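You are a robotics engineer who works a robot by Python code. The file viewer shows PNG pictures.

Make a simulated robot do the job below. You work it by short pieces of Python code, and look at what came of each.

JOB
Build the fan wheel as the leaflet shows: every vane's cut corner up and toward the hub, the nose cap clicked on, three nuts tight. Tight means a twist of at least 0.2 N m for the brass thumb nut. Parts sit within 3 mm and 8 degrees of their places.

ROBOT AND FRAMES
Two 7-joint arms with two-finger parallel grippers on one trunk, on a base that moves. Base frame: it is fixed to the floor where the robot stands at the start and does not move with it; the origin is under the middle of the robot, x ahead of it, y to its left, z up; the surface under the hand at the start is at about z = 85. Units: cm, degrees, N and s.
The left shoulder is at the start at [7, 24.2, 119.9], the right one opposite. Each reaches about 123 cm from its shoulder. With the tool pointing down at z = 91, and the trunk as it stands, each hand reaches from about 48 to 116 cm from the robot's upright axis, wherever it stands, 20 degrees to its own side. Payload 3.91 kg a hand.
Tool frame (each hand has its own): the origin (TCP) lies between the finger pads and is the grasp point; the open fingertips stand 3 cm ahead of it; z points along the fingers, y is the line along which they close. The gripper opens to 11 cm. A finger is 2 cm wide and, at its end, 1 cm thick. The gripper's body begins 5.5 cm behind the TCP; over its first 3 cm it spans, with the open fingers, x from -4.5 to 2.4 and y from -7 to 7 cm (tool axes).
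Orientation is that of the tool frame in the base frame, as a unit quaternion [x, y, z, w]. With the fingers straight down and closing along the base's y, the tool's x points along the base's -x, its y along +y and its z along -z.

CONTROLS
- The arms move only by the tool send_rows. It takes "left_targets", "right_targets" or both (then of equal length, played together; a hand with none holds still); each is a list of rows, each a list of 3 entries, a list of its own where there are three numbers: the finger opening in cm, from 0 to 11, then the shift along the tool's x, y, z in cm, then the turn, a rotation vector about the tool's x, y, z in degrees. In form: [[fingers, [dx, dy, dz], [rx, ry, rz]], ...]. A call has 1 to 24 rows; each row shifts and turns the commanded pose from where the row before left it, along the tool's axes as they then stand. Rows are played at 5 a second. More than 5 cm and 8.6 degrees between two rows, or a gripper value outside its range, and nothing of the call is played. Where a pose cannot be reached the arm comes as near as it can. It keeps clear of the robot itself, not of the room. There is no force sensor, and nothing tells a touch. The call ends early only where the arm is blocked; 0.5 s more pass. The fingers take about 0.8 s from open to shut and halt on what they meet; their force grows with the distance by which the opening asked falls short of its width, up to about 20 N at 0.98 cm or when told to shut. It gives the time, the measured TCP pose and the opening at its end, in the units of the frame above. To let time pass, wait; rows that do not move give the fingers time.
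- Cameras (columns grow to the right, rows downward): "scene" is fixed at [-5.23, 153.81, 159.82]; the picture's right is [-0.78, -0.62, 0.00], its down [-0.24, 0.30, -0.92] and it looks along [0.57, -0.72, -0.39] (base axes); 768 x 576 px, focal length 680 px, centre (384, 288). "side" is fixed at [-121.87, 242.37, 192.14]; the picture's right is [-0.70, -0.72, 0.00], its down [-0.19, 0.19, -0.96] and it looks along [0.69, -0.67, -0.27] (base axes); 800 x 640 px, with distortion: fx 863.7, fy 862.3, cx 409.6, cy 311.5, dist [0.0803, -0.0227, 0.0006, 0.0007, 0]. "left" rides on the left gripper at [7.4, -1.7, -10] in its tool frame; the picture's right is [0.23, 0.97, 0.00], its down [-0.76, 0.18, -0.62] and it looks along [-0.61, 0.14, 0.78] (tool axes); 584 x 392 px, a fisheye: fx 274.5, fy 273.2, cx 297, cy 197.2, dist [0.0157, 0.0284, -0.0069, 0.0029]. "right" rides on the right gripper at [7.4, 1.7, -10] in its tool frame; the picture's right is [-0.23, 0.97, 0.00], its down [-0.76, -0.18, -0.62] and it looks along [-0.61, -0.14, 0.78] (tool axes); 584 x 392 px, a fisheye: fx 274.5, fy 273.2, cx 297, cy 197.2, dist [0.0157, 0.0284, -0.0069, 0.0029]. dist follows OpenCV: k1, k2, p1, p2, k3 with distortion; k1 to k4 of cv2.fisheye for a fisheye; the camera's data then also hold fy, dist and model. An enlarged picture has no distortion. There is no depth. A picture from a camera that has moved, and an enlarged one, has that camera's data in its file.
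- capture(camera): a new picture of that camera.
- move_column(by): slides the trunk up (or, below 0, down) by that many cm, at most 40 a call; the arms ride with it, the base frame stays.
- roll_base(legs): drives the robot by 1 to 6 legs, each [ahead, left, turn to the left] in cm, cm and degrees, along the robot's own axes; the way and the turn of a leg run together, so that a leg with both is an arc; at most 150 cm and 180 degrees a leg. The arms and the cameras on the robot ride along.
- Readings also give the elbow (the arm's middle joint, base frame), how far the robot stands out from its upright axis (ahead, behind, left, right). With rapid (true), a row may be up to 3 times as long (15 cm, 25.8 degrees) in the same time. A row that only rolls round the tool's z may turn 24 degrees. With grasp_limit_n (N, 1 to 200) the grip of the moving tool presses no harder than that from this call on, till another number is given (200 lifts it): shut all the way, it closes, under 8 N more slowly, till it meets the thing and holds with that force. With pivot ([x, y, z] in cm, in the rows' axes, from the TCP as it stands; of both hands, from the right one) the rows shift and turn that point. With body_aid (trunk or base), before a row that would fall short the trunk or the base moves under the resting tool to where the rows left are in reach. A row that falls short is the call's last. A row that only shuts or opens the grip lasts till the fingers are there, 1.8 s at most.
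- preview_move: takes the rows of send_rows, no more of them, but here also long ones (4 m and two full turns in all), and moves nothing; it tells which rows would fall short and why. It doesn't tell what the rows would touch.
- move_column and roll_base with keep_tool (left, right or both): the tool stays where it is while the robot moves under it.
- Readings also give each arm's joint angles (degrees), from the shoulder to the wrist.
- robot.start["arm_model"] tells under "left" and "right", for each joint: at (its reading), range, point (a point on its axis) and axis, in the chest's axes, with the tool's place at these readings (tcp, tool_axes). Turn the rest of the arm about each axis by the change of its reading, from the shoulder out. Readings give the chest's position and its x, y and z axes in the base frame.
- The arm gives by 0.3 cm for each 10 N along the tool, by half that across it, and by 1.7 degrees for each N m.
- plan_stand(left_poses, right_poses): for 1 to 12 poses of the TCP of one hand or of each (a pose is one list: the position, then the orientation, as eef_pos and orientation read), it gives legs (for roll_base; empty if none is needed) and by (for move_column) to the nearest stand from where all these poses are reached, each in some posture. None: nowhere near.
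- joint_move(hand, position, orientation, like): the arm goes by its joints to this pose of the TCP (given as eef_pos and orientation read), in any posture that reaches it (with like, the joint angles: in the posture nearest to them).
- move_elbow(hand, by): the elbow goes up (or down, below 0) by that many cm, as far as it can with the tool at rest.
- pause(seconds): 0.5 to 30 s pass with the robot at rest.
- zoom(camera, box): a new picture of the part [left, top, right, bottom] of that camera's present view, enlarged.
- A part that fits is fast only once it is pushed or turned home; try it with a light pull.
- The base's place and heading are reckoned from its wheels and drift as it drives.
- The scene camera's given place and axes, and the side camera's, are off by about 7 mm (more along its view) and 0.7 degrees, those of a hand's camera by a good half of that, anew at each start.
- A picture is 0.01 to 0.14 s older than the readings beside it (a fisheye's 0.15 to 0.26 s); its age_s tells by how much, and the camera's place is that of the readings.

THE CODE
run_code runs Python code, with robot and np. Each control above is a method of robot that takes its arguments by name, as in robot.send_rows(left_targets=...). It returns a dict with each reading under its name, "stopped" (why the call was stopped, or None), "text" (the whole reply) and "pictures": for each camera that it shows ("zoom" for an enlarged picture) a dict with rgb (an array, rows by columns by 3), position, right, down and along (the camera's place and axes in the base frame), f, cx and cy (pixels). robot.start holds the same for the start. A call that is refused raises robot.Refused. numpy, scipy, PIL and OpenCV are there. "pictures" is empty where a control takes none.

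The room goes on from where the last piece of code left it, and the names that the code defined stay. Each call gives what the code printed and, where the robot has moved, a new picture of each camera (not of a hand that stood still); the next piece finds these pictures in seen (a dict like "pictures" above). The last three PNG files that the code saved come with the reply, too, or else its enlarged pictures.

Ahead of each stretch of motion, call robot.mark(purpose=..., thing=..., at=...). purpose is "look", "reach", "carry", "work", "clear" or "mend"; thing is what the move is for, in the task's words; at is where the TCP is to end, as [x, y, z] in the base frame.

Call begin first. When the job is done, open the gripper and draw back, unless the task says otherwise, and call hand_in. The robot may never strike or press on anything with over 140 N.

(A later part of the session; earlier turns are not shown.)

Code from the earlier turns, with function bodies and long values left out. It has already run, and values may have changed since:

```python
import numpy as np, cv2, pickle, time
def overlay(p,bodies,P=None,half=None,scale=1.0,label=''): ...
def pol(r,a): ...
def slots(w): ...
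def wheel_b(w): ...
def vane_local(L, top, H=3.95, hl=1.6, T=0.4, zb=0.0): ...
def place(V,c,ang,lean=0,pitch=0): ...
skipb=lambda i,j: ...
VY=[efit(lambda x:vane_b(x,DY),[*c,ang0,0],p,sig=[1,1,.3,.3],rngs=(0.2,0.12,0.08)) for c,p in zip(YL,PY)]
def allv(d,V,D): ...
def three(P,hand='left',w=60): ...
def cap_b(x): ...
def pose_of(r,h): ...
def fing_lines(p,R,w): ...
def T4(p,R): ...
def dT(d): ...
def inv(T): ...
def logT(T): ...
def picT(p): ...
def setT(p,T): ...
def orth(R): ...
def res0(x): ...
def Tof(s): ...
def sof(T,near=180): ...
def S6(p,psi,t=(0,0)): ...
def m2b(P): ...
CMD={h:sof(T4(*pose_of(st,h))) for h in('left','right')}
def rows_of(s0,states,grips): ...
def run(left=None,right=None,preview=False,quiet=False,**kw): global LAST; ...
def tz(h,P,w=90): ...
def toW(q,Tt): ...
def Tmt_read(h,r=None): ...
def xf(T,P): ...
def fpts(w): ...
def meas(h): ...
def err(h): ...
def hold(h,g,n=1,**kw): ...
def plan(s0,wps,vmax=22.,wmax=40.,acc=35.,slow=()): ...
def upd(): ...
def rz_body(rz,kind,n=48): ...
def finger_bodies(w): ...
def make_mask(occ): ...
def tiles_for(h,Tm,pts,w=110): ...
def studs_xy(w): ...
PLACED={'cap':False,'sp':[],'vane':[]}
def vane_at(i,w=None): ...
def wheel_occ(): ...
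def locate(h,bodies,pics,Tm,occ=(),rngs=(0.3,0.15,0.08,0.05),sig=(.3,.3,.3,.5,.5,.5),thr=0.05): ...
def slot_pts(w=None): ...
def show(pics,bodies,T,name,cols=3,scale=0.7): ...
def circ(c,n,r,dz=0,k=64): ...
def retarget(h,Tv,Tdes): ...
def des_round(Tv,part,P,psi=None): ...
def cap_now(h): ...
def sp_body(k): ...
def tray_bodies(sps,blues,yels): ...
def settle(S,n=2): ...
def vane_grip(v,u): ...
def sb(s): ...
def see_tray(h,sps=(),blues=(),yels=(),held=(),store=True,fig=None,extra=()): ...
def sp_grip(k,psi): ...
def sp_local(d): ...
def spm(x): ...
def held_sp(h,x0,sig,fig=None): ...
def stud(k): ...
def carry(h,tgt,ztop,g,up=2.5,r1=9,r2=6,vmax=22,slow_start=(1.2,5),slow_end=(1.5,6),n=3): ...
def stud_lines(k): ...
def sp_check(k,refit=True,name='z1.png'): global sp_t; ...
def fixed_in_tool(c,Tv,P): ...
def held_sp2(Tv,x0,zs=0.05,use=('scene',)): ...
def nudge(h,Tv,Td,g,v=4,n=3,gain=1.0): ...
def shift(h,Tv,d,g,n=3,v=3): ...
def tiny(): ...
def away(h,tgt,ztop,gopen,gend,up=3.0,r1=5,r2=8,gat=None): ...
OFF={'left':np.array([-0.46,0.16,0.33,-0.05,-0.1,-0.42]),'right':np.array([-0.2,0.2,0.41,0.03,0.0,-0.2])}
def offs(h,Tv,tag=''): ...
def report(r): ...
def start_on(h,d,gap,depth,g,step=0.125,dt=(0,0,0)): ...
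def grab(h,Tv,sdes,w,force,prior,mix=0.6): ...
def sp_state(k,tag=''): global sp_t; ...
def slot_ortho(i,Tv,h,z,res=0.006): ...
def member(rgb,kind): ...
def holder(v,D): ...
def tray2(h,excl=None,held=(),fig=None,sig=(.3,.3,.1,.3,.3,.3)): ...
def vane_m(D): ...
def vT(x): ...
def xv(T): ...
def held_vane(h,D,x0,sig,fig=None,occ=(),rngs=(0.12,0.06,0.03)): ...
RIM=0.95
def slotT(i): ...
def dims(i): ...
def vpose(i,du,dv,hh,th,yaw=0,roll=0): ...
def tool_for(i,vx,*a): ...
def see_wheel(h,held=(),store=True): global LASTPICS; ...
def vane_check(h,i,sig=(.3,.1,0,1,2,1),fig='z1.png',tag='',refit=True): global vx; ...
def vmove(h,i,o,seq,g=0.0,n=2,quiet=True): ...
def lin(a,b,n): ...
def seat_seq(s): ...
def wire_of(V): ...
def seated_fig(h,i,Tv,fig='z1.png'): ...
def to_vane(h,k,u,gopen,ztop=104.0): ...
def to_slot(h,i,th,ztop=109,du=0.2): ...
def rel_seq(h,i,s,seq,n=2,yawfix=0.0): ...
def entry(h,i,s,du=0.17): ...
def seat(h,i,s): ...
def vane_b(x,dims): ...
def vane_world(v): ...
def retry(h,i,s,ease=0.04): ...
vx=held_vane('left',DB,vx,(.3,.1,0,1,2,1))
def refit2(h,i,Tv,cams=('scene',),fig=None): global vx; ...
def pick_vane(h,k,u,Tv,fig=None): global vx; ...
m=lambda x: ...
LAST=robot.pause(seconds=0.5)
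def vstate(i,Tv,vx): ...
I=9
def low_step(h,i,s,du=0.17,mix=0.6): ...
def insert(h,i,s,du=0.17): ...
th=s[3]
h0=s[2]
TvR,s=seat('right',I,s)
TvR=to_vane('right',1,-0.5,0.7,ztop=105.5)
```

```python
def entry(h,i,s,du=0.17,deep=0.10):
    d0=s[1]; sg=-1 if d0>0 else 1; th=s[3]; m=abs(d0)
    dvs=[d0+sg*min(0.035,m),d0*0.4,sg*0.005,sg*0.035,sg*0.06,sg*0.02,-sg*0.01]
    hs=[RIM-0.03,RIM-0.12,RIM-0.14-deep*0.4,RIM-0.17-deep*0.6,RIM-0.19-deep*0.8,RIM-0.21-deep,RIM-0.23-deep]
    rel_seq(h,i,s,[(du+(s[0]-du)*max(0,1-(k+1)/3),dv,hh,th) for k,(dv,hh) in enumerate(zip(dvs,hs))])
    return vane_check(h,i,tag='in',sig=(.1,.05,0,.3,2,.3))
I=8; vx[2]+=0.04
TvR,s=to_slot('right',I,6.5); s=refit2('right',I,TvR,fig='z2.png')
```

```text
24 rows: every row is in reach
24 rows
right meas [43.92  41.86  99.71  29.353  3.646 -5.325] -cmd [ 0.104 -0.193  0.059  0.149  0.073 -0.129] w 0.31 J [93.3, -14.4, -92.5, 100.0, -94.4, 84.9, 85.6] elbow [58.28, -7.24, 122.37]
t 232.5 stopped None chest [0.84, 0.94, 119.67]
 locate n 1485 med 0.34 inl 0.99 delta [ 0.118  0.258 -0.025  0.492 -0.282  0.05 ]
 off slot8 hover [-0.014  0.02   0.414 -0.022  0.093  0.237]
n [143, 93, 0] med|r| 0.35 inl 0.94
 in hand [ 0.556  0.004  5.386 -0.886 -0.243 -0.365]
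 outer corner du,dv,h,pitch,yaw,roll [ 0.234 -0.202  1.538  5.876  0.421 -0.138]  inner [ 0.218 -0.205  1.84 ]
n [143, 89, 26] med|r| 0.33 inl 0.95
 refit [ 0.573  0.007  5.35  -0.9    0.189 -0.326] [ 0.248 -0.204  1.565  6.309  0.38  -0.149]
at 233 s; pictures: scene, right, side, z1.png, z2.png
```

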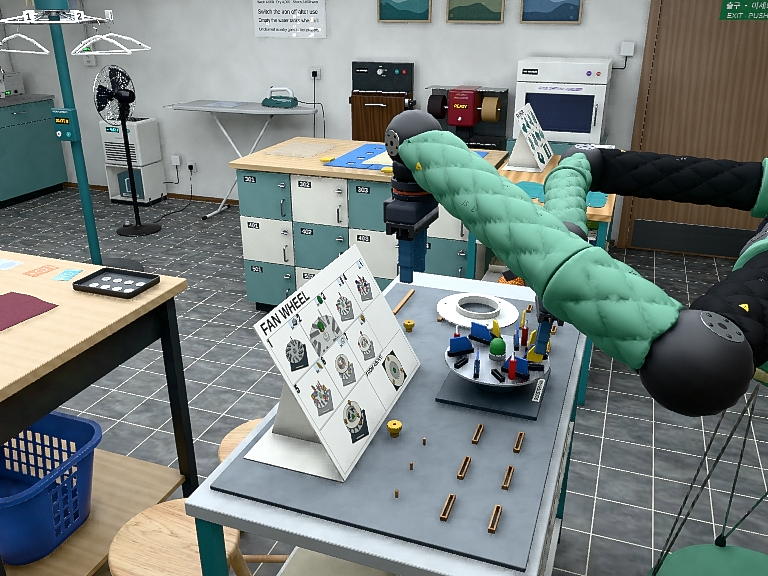

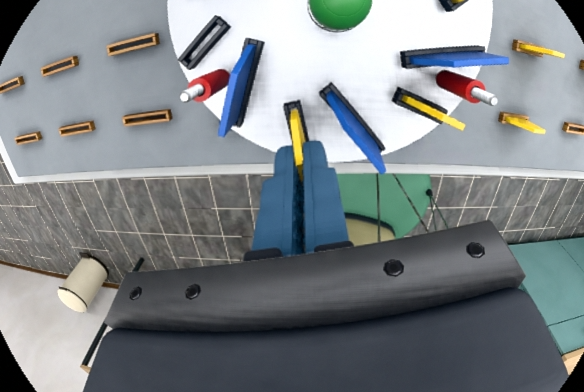

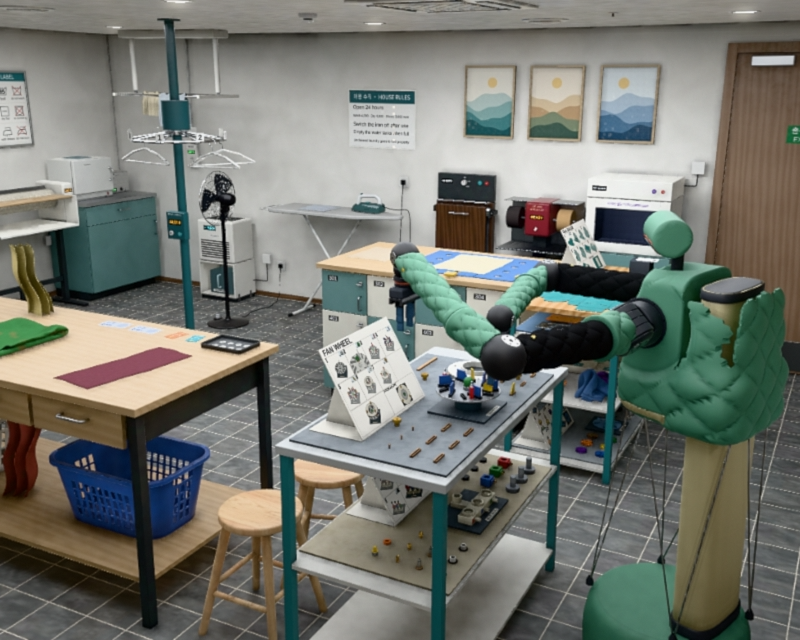

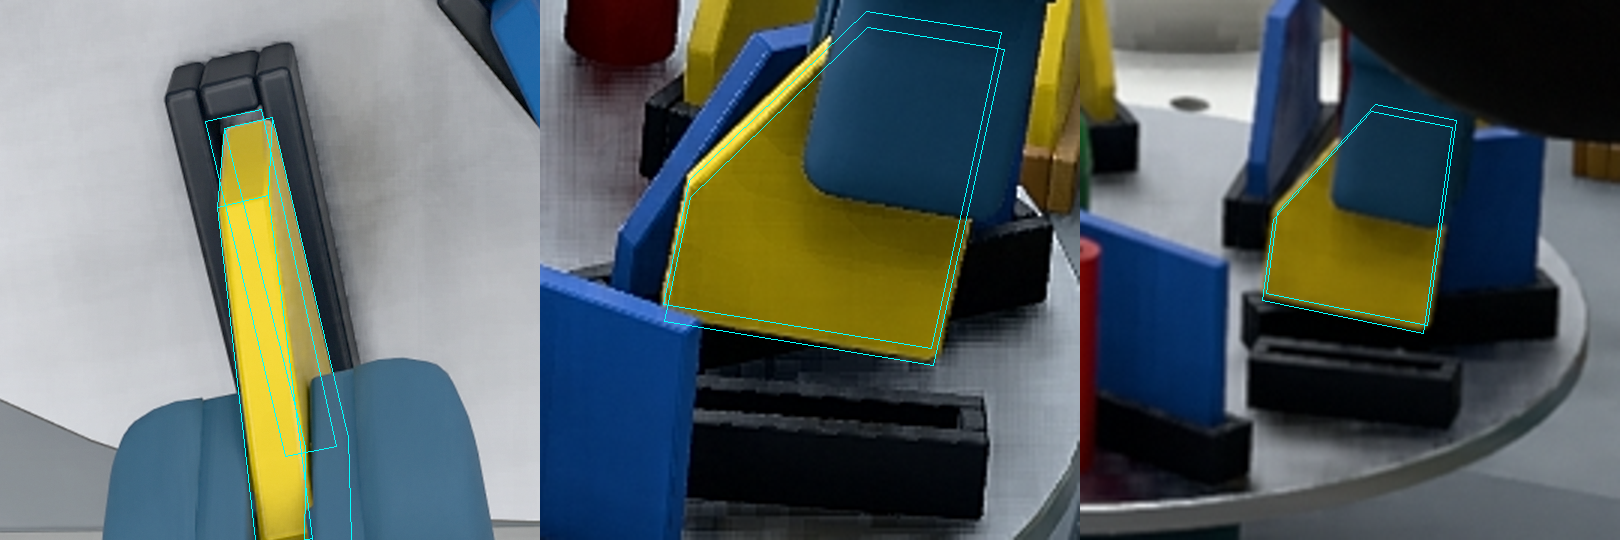

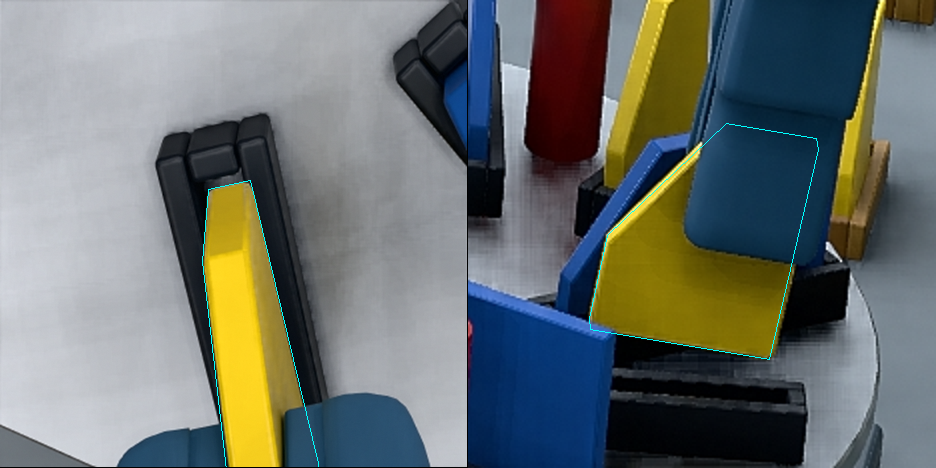

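```python
TvR,s,ok=insert('right',I,s); print(ok)
```

```text
locate n 1253 med 0.25 inl 0.99 delta [ 0.185  0.143  0.019  0.357 -0.347 -0.171]
 off slot8 low [-0.008  0.156  0.392  0.192 -0.056  0.228]
 outer corner du,dv,h,pitch,yaw,roll [ 0.281 -0.004  1.024  6.244  0.412 -0.286]  inner [ 0.263 -0.008  1.345]
 locate n 1244 med 0.24 inl 0.99 delta [ 0.238  0.06   0.07   0.205 -0.254 -0.155]
 off slot8 in [ 0.003  0.256  0.43   0.167 -0.144  0.072]
n [145, 90, 0] med|r| 0.67 inl 0.97
 in hand [ 0.588  0.015  5.35  -0.712  0.213 -0.401]
 outer corner du,dv,h,pitch,yaw,roll [ 0.253  0.049  0.658  6.36   0.47  -0.258]  inner [0.235 0.048 0.985]
 locate n 1223 med 0.30 inl 0.97 delta [0.182 0.043 0.028 0.469 0.079 0.059]
 off slot8 seated [-0.06   0.24   0.458 -0.059  0.249 -0.093]
 outer corner du,dv,h,pitch,yaw,roll [-0.031  0.045 -0.057  0.335 -0.008  0.056]  inner [-0.031  0.02  -0.039]
n [50, 37] med|r| 0.08 inl 1.00
 seated fit [-0.007  0.018  0.115  0.177 -0.078  0.023]
True
at 238 s; pictures: scene, right, side, z1.png
```

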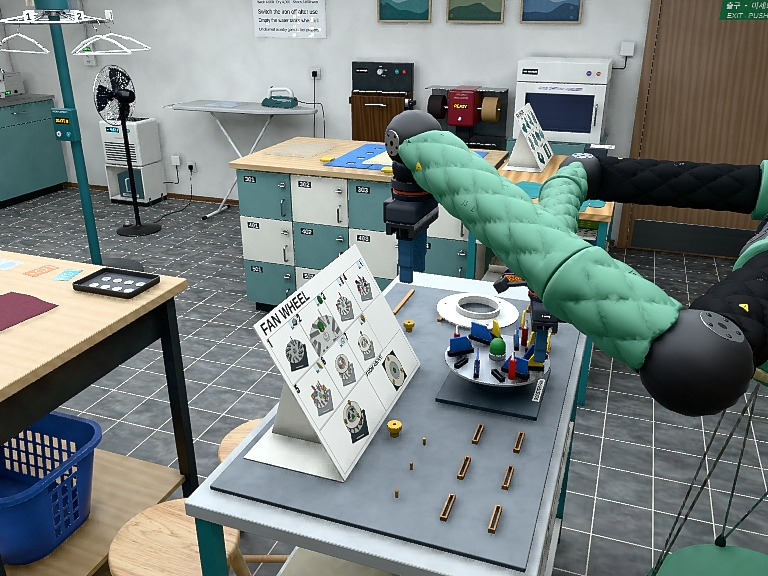

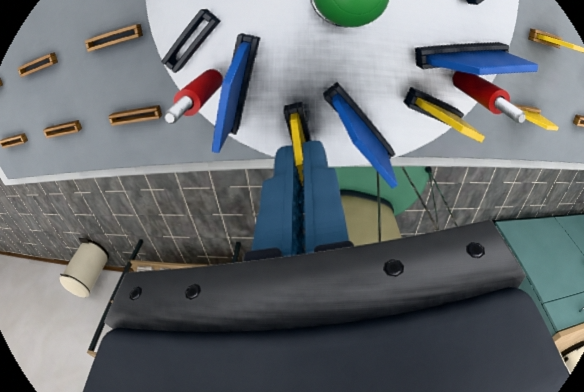

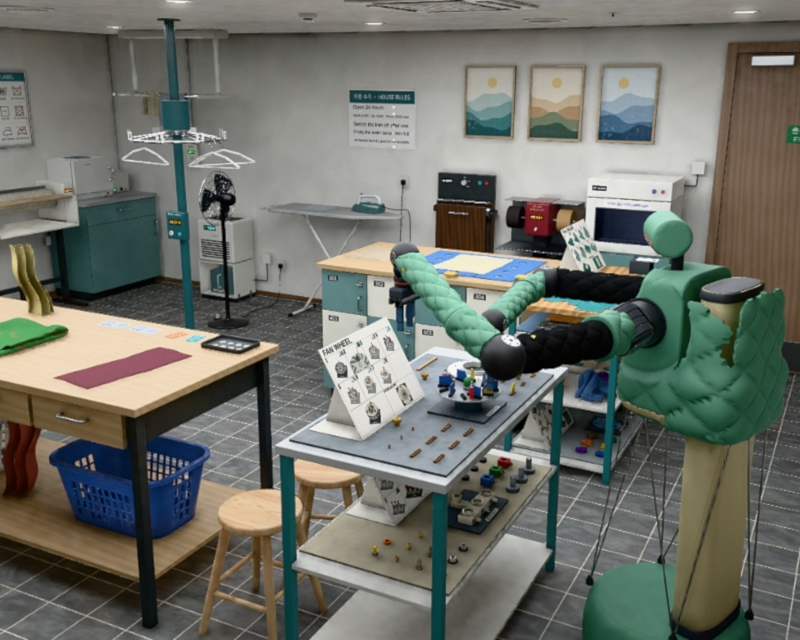

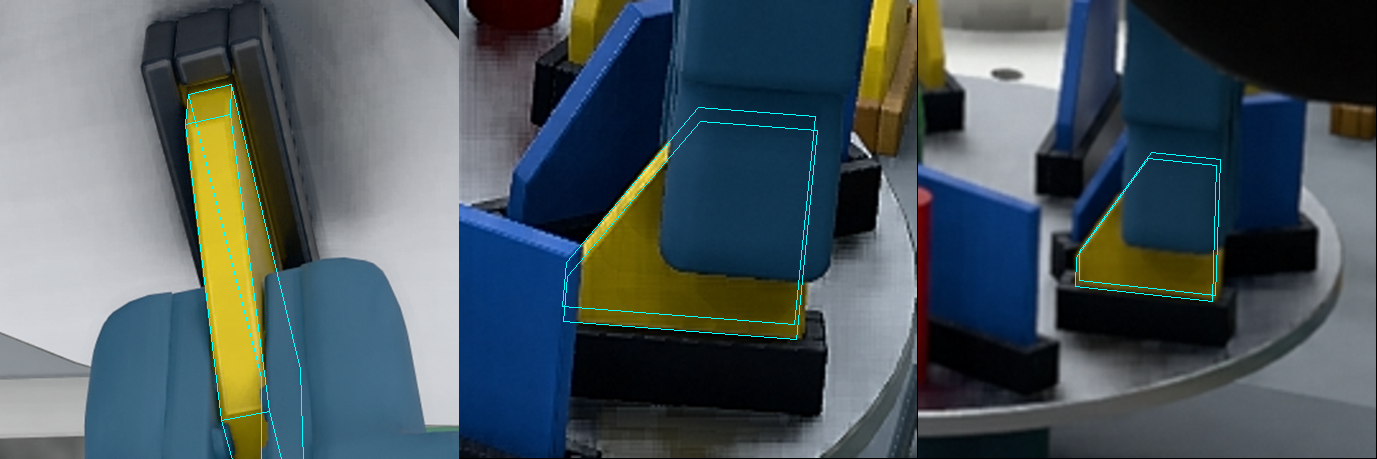

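```python
PLACED['vane'].append(8)
TvR=to_vane('right',4,-0.5,1.1,ztop=105.5); pick_vane('right',4,-0.5,TvR)
I=11; vx[2]+=0.02
print(tool_for(I,vx,0.2,0,RIM+0.6,6.5))
```

```text
21 rows: every row is in reach
21 rows
right meas [ 61.91   13.1    94.66  108.232   0.093  -0.067] -cmd [-0.133 -0.002  0.24   0.012 -0.007 -0.267] w 1.79 J [86.0, 18.1, -91.8, 110.3, -95.1, 88.1, -15.9] elbow [59.44, -37.49, 115.95]
t 242.6 stopped None chest [0.92, 0.5, 119.64]
 locate n 668 med 0.48 inl 0.97 delta [ 0.049  0.047 -0.141 -0.064 -0.032  0.042]
 off hover [-0.27   0.351  0.541 -0.012 -0.11  -0.27 ]
corr [-0.018 -0.037 -3.384  0.025  0.     0.   ]
6 rows
right meas [ 62.01   13.02   91.12  108.232   0.      0.   ] -cmd [-0.015 -0.045  0.084 -0.014 -0.1   -0.2  ] w 0.3 J [84.0, 18.0, -93.6, 109.7, -97.6, 86.6, -16.2] elbow [59.28, -37.58, 113.98]
t 244.2 stopped None chest [0.92, 0.5, 119.64]
 locate n 616 med 0.34 inl 0.99 delta [ 0.052  0.067 -0.046 -0.345 -0.235 -0.032]
 off grip [-0.253  0.361  0.446  0.062 -0.215 -0.601]
from table [ 0.499 -0.07   5.349  0.345  0.235  0.058] by command [0.529 0.029 5.306 0.    0.    0.025]
[ 61.704  43.472 100.029 209.204  -3.374   5.446]
at 244 s; pictures: scene, right, side, 1399_zoom.png, 1400_zoom.png, 1401_zoom.png
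```

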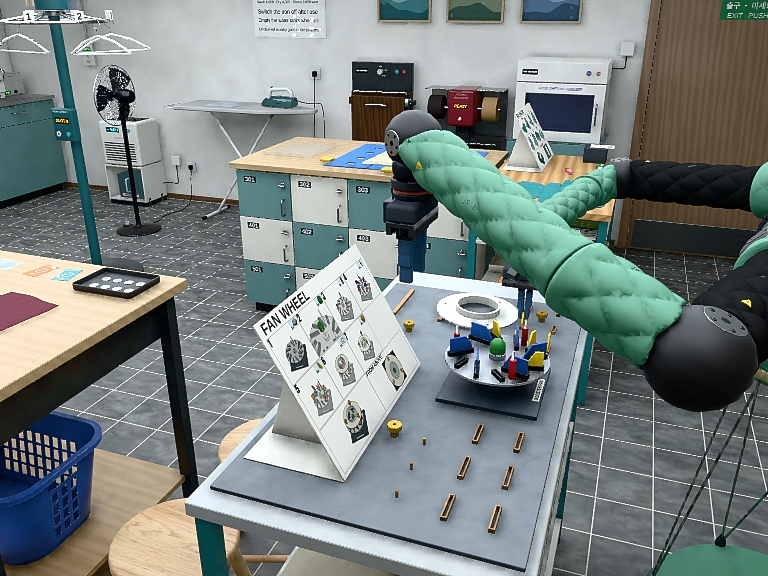

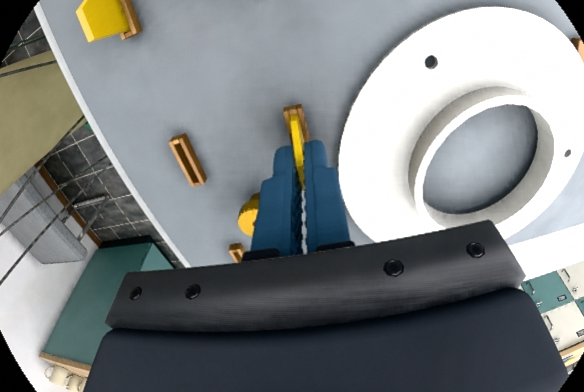

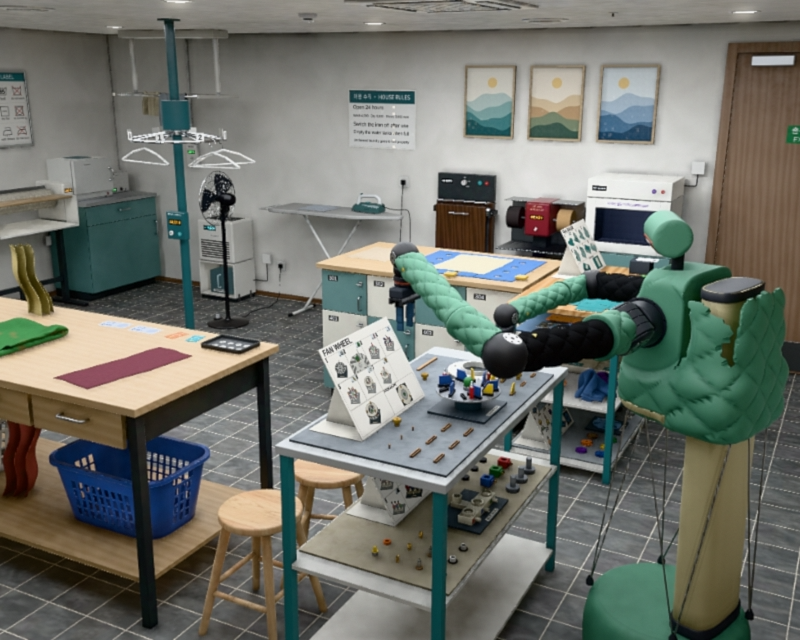

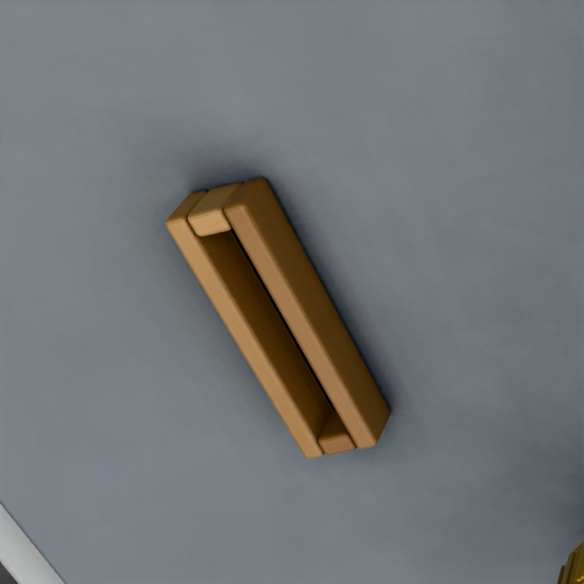

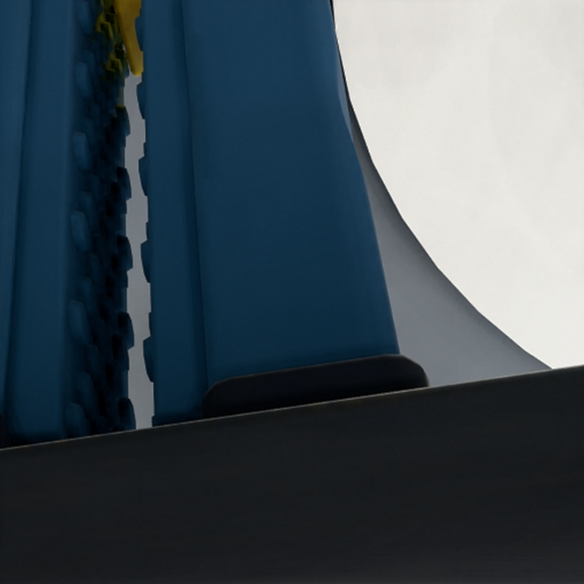

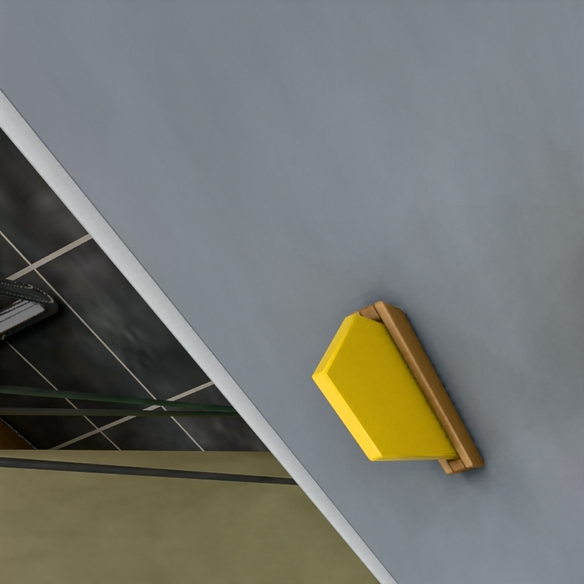

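```python
TvR,s=to_slot('right',I,6.5); s=refit2('right',I,TvR,fig='z2.png')
```

```text
27 rows: every row is in reach
27 rows
right meas [ 61.81   43.24   99.9   209.131  -3.083   5.48 ] -cmd [-0.134 -0.042  0.301 -0.073  0.091 -0.217] w 0.28 J [87.7, -15.2, -87.6, 73.9, -88.0, 95.1, -119.9] elbow [58.12, -6.55, 117.55]
t 250.1 stopped None chest [0.9, 0.88, 119.6]
 locate n 1524 med 0.27 inl 0.98 delta [ 0.05   0.027  0.025  0.205 -0.403  0.081]
 off slot11 hover [-0.299  0.188  0.483 -0.069 -0.183 -0.702]
n [138, 82, 0] med|r| 0.14 inl 0.95
 in hand [ 0.513 -0.011  5.322 -0.193  0.271  0.056]
 outer corner du,dv,h,pitch,yaw,roll [ 0.229  0.028  1.603  6.267 -0.036  0.315]  inner [0.212 0.001 1.925]
n [136, 81, 17] med|r| 0.11 inl 0.97
 refit [ 0.567  0.001  5.179 -0.111  0.412  0.13 ] [ 0.268  0.017  1.747  6.408 -0.112  0.405]
at 250 s; pictures: scene, right, side, z1.png, z2.png
```

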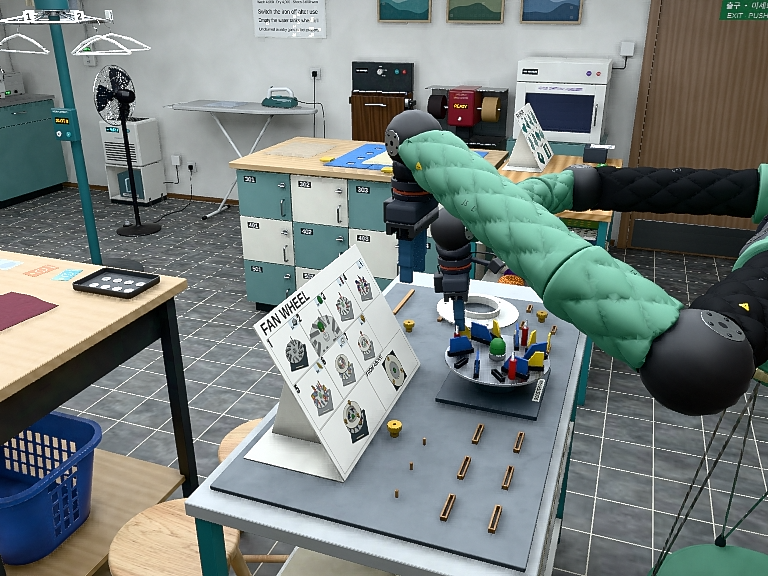

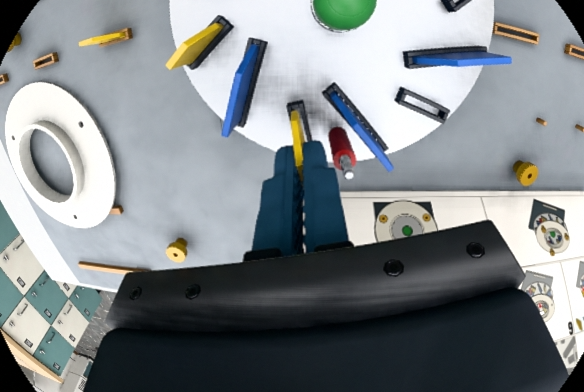

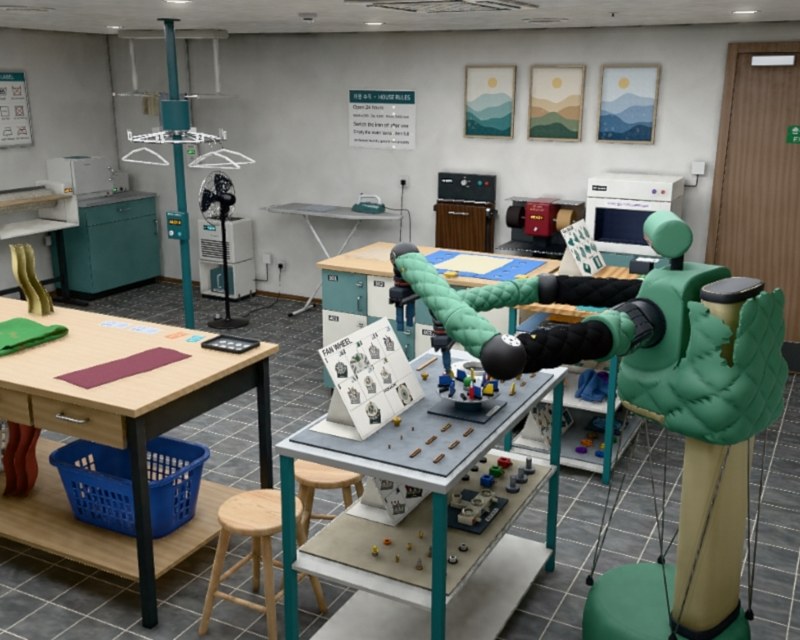

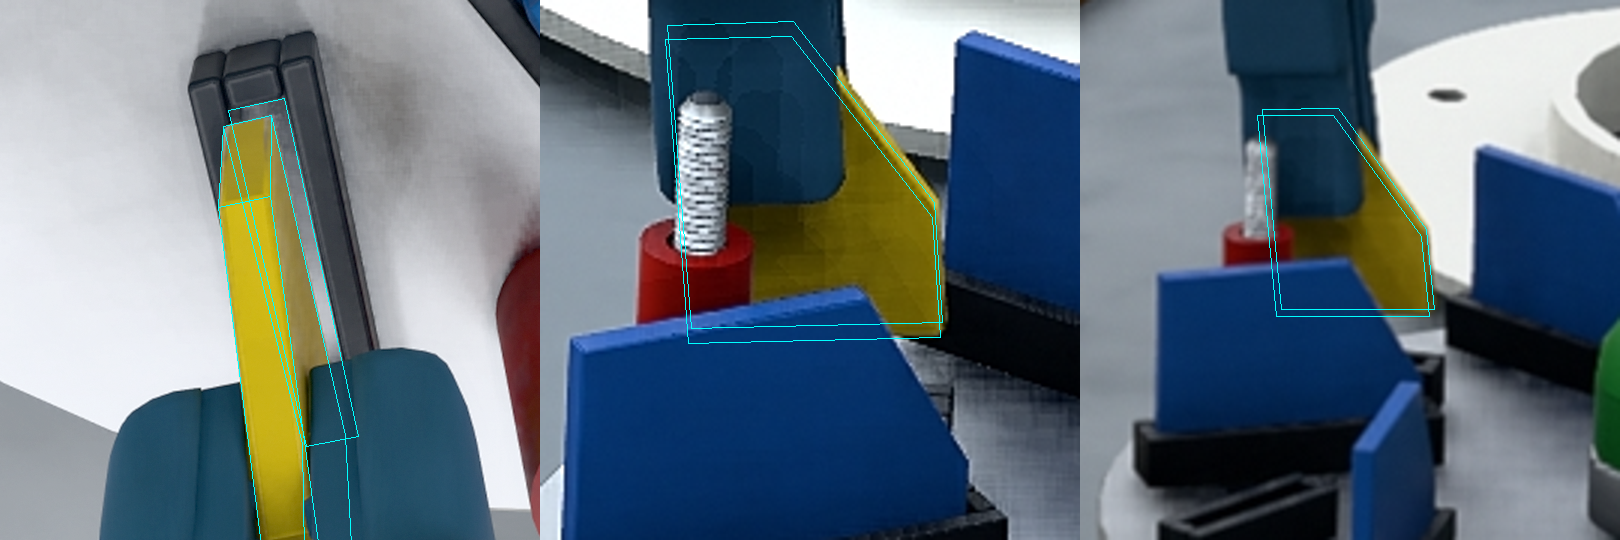

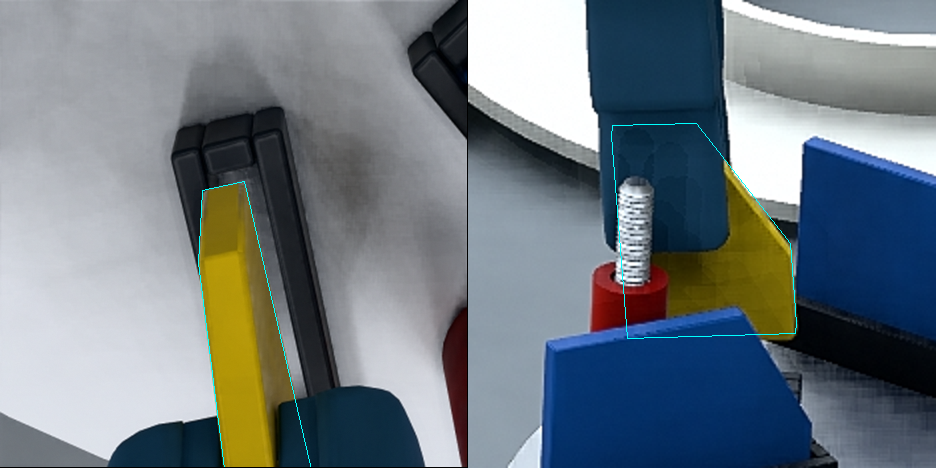

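```python
vx=np.array([0.519,-0.009,5.31,-0.19,0.3,0.07]); s,_=vstate(I,TvR,vx); print(s)
TvR,s,ok=insert('right',I,s); print(ok)
```

```text
[ 0.234  0.027  1.615  6.296 -0.051  0.32 ]
 locate n 1323 med 0.23 inl 0.99 delta [-0.095 -0.052 -0.055  0.108 -0.326  0.093]
 off slot11 low [-0.127  0.194  0.517 -0.086 -0.136 -0.588]
 outer corner du,dv,h,pitch,yaw,roll [ 0.045  0.059  1.099  6.373 -0.037  0.222]  inner [0.027 0.032 1.427]
 locate n 1333 med 0.27 inl 0.98 delta [-0.158 -0.02  -0.12   0.164 -0.43   0.109]
 off slot11 in [-0.081  0.256  0.484 -0.099 -0.133 -0.705]
n [139, 81, 0] med|r| 0.54 inl 0.86
 in hand [ 0.533 -0.013  5.31  -0.38   0.338 -0.077]
 outer corner du,dv,h,pitch,yaw,roll [ 0.105 -0.016  0.588  6.308  0.095  0.073]  inner [ 0.087 -0.036  0.912]
 locate n 1178 med 0.24 inl 0.98 delta [-0.138 -0.14  -0.025 -0.325 -0.249  0.02 ]
 off slot11 seated [-0.052  0.135  0.528 -0.02   0.205 -0.309]
 outer corner du,dv,h,pitch,yaw,roll [ 0.05   0.073 -0.039  0.181  0.132 -0.405]  inner [ 0.05   0.055 -0.029]
n [47, 32] med|r| 0.33 inl 1.00
 seated fit [ 0.013  0.07  -0.012  0.054  0.014  0.005]
True
at 255 s; pictures: scene, right, side, z1.png
```

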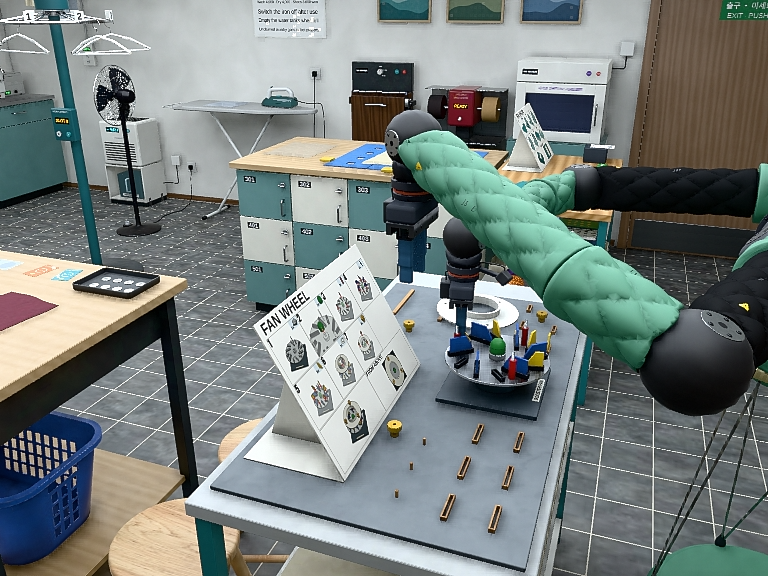

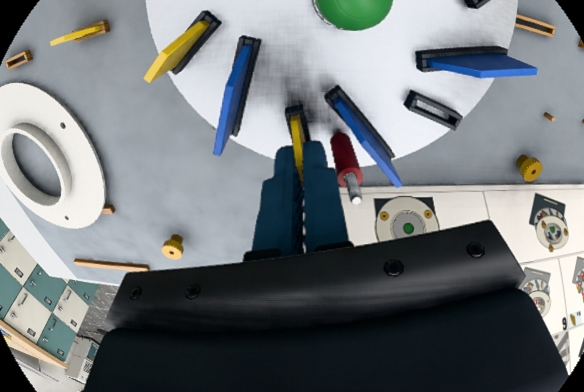

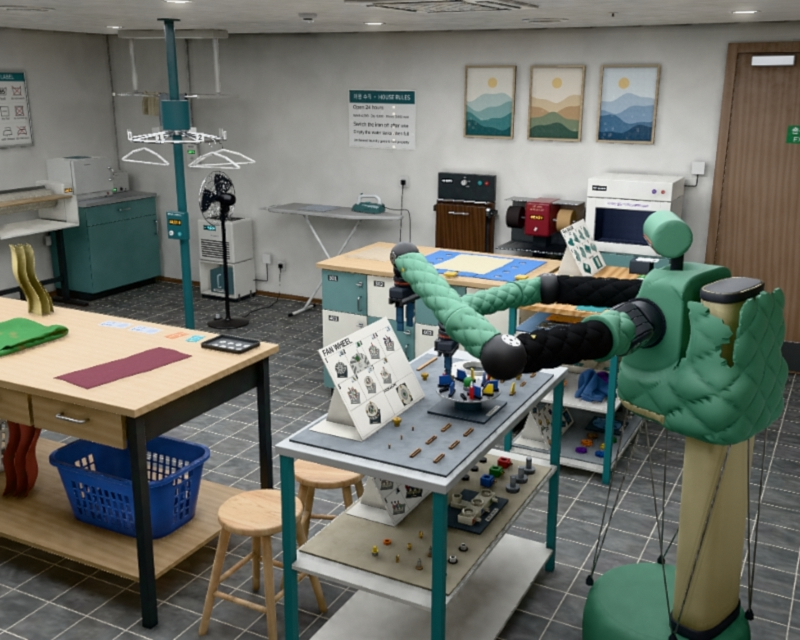

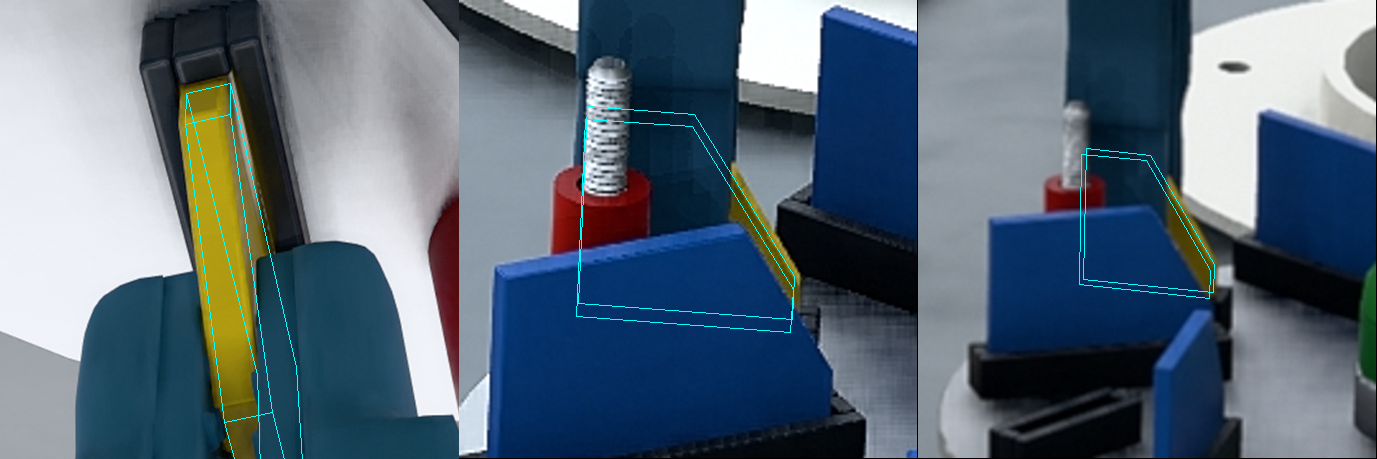

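```python
PLACED['vane'].append(11)
print(VY)
for th in (6.5,0):
    tg=tool_for(6,vx,0.2,0,RIM+0.6 if th else 0,th)-OFF['right']; print(tg)
    S=carry('right',tg,108,0.0)
    r=run(right=(S,0.0),preview=True); print(r['text'][:900])
print(LAST['right_joint_angles'] if 'right_joint_angles' in LAST else [k for k in LAST])
```

```text
[array([ 51.221,  21.489, 108.25 ,   0.   ]), array([ 54.461,  11.551, 108.25 ,   0.   ]), array([ 57.688,   1.647, 108.25 ,   0.   ]), array([ 58.384,  23.84 , 108.25 ,   0.   ]), array([ 61.586,  13.867, 108.25 ,   0.   ]), array([ 64.809,   3.969, 108.25 ,   0.   ])]
[ 56.911  50.805  99.588 269.032  -5.968  -0.032]
18 rows: right hand would fall short: row 11, 12 (row 11: joint 2 at its end (1 is at the shoulder); short by 1.3 cm and 6.0 degrees; no clear posture reaches the last pose from here; it does with the base 7.1 cm ahead and 7.1 to the left; it does with the tool turned by [11.0, 10.0, -1.0] degrees about the base axes; with body_aid the robot looks for a place from which the rows are in reach)
right hand would fall short: row 11, 12 (row 11: joint 2 at its end (1 is at the shoulder); short by 1.3 cm and 6.0 degrees; no clear posture reaches the last pose from here; it does with the base 7.1 cm ahead and 7.1 to the left; it does with the tool turned by [11.0, 10.0, -1.0] degrees about the base axes; with body_aid the robot looks for a place from which the rows are in reach)
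[ 56.901  50.198  97.962 269.01    0.531  -0.135]
18 rows: right hand would fall short: row 11, 12 (row 11: joint 2, 7 at its end (1 is at the shoulder); short by 0.6 cm and 2.0 degrees; another posture of the arm reaches the last pose; with body_aid the robot looks for a place from which the rows are in reach)
right hand would fall short: row 11, 12 (row 11: joint 2, 7 at its end (1 is at the shoulder); short by 0.6 cm and 2.0 degrees; another posture of the arm reaches the last pose; with body_aid the robot looks for a place from which the rows are in reach)
['stopped', 'text', 't', 'left_eef_pos', 'left_orientation', 'left_grip_width', 'left_joint angles', 'left_elbow', 'right_eef_pos', 'right_orientation', 'right_grip_width', 'right_joint angles', 'right_elbow', "right joints allow a turn about the tool's z of", 'trunk travel left (down, up)', 'robot x, y, heading', 'stands out', 'chest position', 'chest axes', 'pictures']
at 255 s; pictures: scene, side
```

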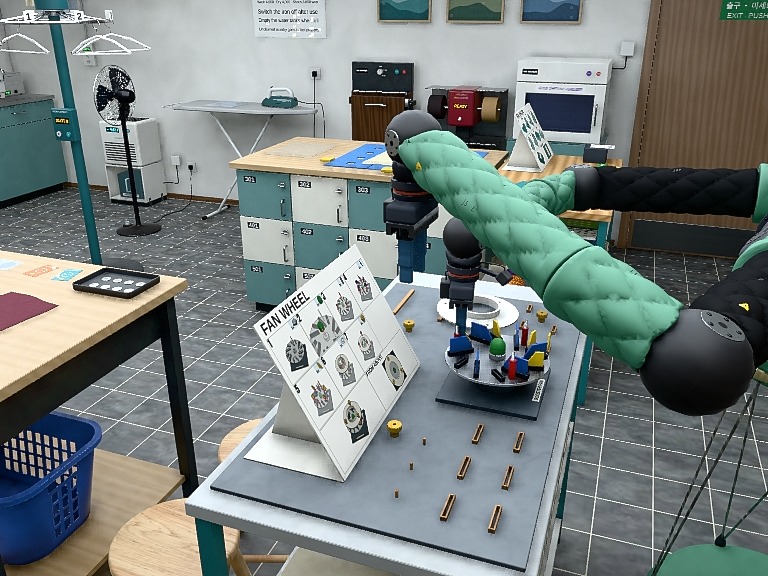

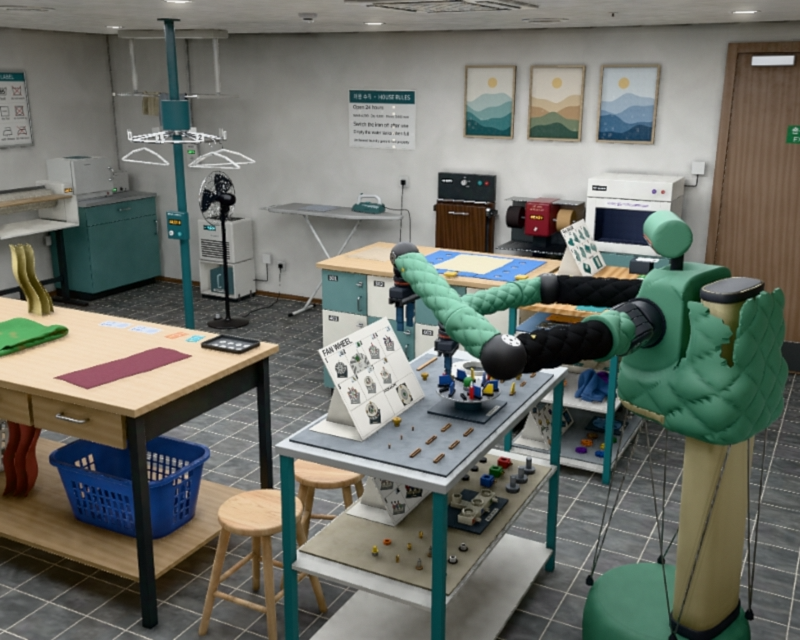

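```python
am=robot.start['arm_model']
for h in('left','right'):
    print(h,[j['range'] for j in am[h]['joints']] if 'joints' in am[h] else am[h].keys())
print(LAST['left_joint angles'],LAST['right_joint angles'])
def pv(h,states):
    S=[]; c=CMD[h].copy()
    rows=[]; T=Tof(c)
    from scipy.spatial.transform import Rotation as Ro
    cur=c
    for st in states:
        st=np.array(st,float); n=int(np.ceil(abs(st[3]-cur[3])/100))+0 or 1
        for k in range(1,n+1):
            T2=Tof(cur+(st-cur)*k/n); D=inv(T)@T2
            rows.append([1.0,list(map(float,D[:3,3])),list(map(float,np.degrees(Ro.from_matrix(D[:3,:3]).as_rotvec())))]); T=T2
        cur=st
    r=robot.preview_move(**{h+'_targets':rows}); print(h,r['text'][:700]); return r
def up(s,z): s=np.array(s,float).copy(); s[2]=z; return s
g0=vane_grip(VY[0],-0.5); g3=vane_grip(VY[3],-0.5)
t7=tool_for(7,vx,0.2,0,RIM+0.6,6.5); t7s=tool_for(7,vx,0.0,0,0,0); print(t7,t7s)
if t7[3]>180: t7[3]-=360; t7s[3]-=360
pv('right',[up(CMD['right'],106),up(g3,106),g3,up(g3,106),up(t7,106),t7,t7s])
```

```text
left dict_keys(['at', 'range', 'point', 'axis', 'slides', 'tcp', 'tool_axes'])
right dict_keys(['at', 'range', 'point', 'axis', 'slides', 'tcp', 'tool_axes'])
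[41.3, 93.3, -19.0, 106.7, 99.1, -110.1, 31.5] [87.5, -13.5, -89.3, 78.5, -93.1, 90.1, -117.2]
[ 47.658  50.387 100.018 -30.968  -2.839  -5.483] [ 48.007  50.178  98.392 -30.99    0.499   0.094]
right right hand would fall short: row 7, 8 (row 7: joint 2 at its end (1 is at the shoulder); short by 1.0 cm and 5.0 degrees; another posture of the arm reaches the last pose; with body_aid the robot looks for a place from which the rows are in reach)
at 255 s; pictures: scene, side
```

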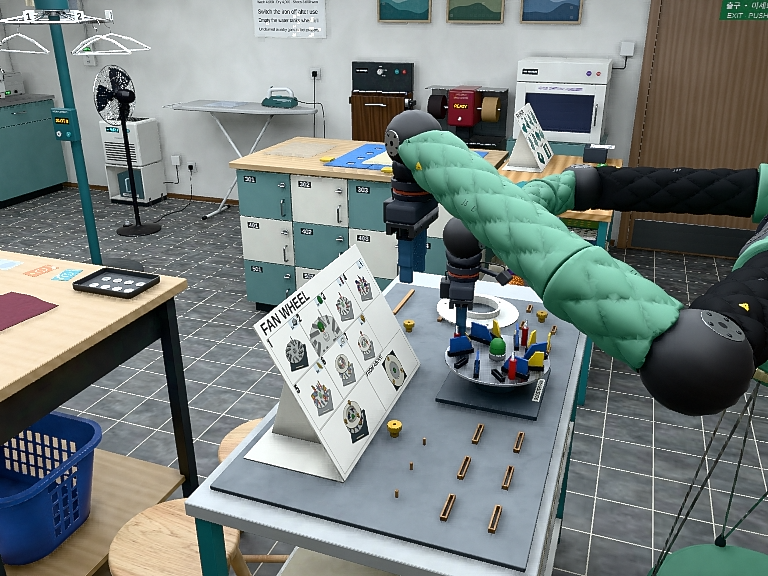

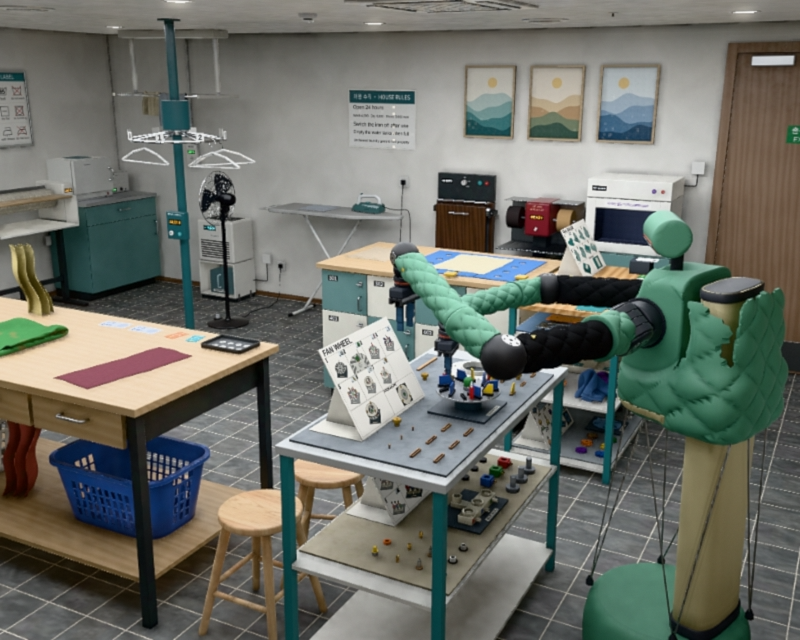

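```python
print(am['left']['range'],am['right']['range']); print(am['left']['slides'])
t6=tool_for(6,vx,0.2,0,RIM+0.6,6.5); t6s=tool_for(6,vx,0,0,0,0)
print(g0,g3,t6)
# left arm only (the right hand is still in the way, so only joint limits are of interest)
pv('left',[up(g3,118)+[0,0,0,0,0,0]])
pv('left',[up(t7,118)])
pv('left',[up(t7,118),up(t7,108),t7,t7s])
pv('left',[up(t6,118),up(t6,108),t6,t6s])
```

```text
[[-66.0, 170.0], [-23.0, 147.0], [-147.0, 147.0], [2.0, 144.0], [-164.0, 164.0], [-115.0, 115.0], [-172.0, 172.0]] [[-66.0, 170.0], [-23.0, 147.0], [-147.0, 147.0], [2.0, 144.0], [-164.0, 164.0], [-115.0, 115.0], [-172.0, 172.0]]
[False, False, False, False, False, False, False]
[ 51.377  21.014  91.52  108.25    0.      0.   ] [ 58.54   23.365  91.52  108.25    0.      0.   ] [ 56.671  50.995 100.018 269.032  -6.168  -0.282]
left left hand would fall short: row 1 (row 1: the arm would meet the other arm; short by 21.4 cm and 40.0 degrees; the last pose is in reach with the trunk moved by -10.0 cm; with body_aid the robot looks for a place from which the rows are in reach)
left every row is in reach
left left hand would fall short: row 4, 5 (row 4: joint 3, 7 at its end (1 is at the shoulder); short by 1.1 cm and 0.0 degrees; another posture of the arm reaches the last pose; with body_aid the robot looks for a place from which the rows are in reach)
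left left hand would fall short: row 2, 3, 4 (row 2: the arm would meet the other arm; short by 1.7 cm and 0.0 degrees; the last pose is in reach with the trunk moved by -15.0 cm; with body_aid the robot looks for a place from which the rows are in reach)
at 255 s; pictures: scene, side
```

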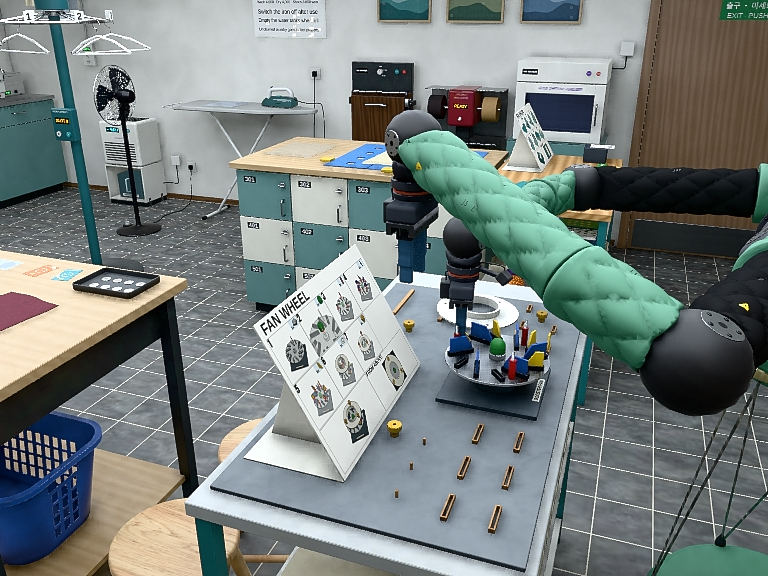

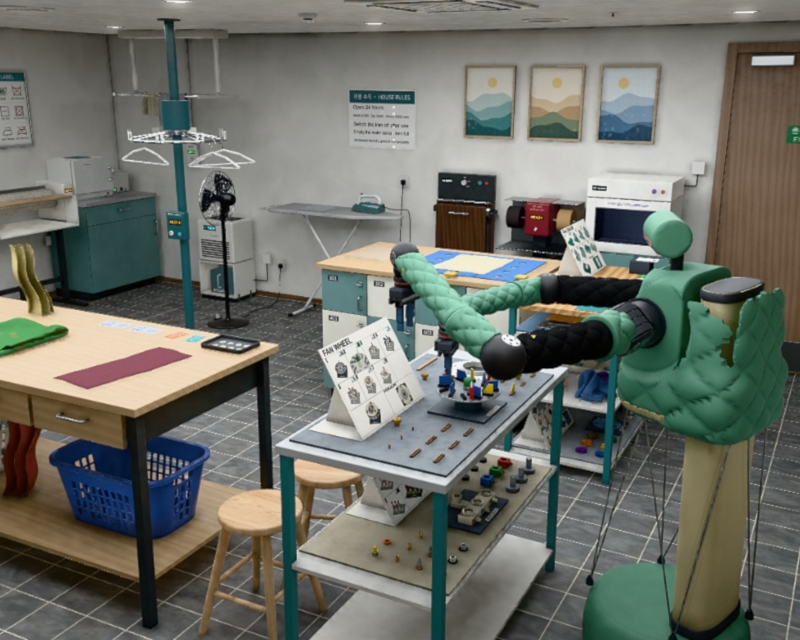

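```python
from scipy.spatial.transform import Rotation as Ro
from scipy.optimize import least_squares
def fk_chest(h,q):
    m=am[h]; T=np.eye(4)
    for a0,p,ax,qq in zip(m['at'],m['point'],m['axis'],q):
        R=Ro.from_rotvec(np.radians(qq-a0)*np.array(ax)/np.linalg.norm(ax)).as_matrix(); A=np.eye(4); A[:3,:3]=R; A[:3,3]=np.array(p)-R@np.array(p); T=T@A
    E=np.eye(4); E[:3,3]=m['tcp']; E[:3,:3]=np.array(m['tool_axes']).T
    return T@E
def chestT():
    C=np.eye(4); C[:3,3]=LAST['chest position']; C[:3,:3]=np.array(LAST['chest axes']).T; return C
for h in('left','right'):
    print(h,sof(chestT()@fk_chest(h,LAST[h+'_joint angles'])),CMD[h])
print(LAST['chest axes'],LAST['trunk travel left (down, up)'])
def ik(h,s,q0,fix=None,dz=0):
    C=chestT(); C[2,3]+=dz; Tt=Tof(np.array(s,float)); q0=np.array(q0,float)
    def res(q):
        T=C@fk_chest(h,q); r=np.r_[T[:3,3]-Tt[:3,3],np.degrees(Ro.from_matrix(T[:3,:3]@Tt[:3,:3].T).as_rotvec())]
        return np.r_[r,1e-4*(q-q0),[q[fix[0]]-fix[1]] if fix else []]
    o=least_squares(res,q0); return o.x,np.abs(o.fun[:6]).max()
np.set_printoptions(suppress=True,precision=1,linewidth=160)
for nm,s_ in(('t7',t7),('t7s',t7s)):
    print(nm,'right')
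    q=np.array([93,-15,-92,100,-94,85,140.])
    for j3 in(-130,-120,-110,-100,-90,-80,-70,-60):
        qq,e=ik('right',s_-OFF['right'],q,(2,j3)); print(qq,round(e,2))
np.set_printoptions(precision=3)
```

```text
left [ 54.115  68.939 122.264 194.871  -0.219  -0.504] [ 55.5  69.  121.5 195.    0.    0. ]
right [ 60.771  42.621  98.812 209.169   0.466  -0.44 ] [ 61.413  43.068  97.829 209.161  -0.107   0.185]
[[1.0, 0.0, -0.0077], [-0.0001, 1.0, -0.0075], [0.0077, 0.0075, 0.9999]] [-64.3, 29.7]
t7 right
[ 147.4  -43.8 -130.    80.   -10.8   47.7  100.6] 0.0
[ 130.3  -34.4 -120.    80.   -43.    55.7  120.5] 0.0
[ 115.6  -28.5 -110.    80.   -64.5   67.8  130.4] 0.0
[ 101.9  -25.3 -100.    80.   -81.1   80.8  134.6] 0.0
[ 88.5 -24.2 -90.   80.  -95.9  94.  135. ] 0.0
[  75.2  -25.3  -80.    80.  -111.3  106.8  131.8] 0.0
[  61.5  -28.5  -70.    80.  -129.6  118.5  124.3] 0.0
[  46.8  -34.4  -60.    80.  -154.   127.8  110.4] 0.0
t7s right
[ 140.6  -40.6 -130.    80.1  -12.    46.4   99.6] 0.0
[ 125.5  -32.  -120.    80.1  -42.    53.7  118.1] 0.0
[ 112.   -26.5 -110.    80.1  -62.9   64.9  128.1] 0.0
[  99.1  -23.4 -100.    80.1  -79.    77.2  132.6] 0.0
[ 86.5 -22.4 -90.   80.1 -93.3  89.8 133.4] 0.0
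[  73.9  -23.4  -80.    80.1 -107.7  102.2  131.1] 0.0
[  61.   -26.5  -70.    80.1 -124.2  113.9  125.1] 0.0
[  47.5  -32.   -60.    80.1 -145.5  123.9  113.8] 0.0
at 255 s; pictures: none, as the robot has not moved
```

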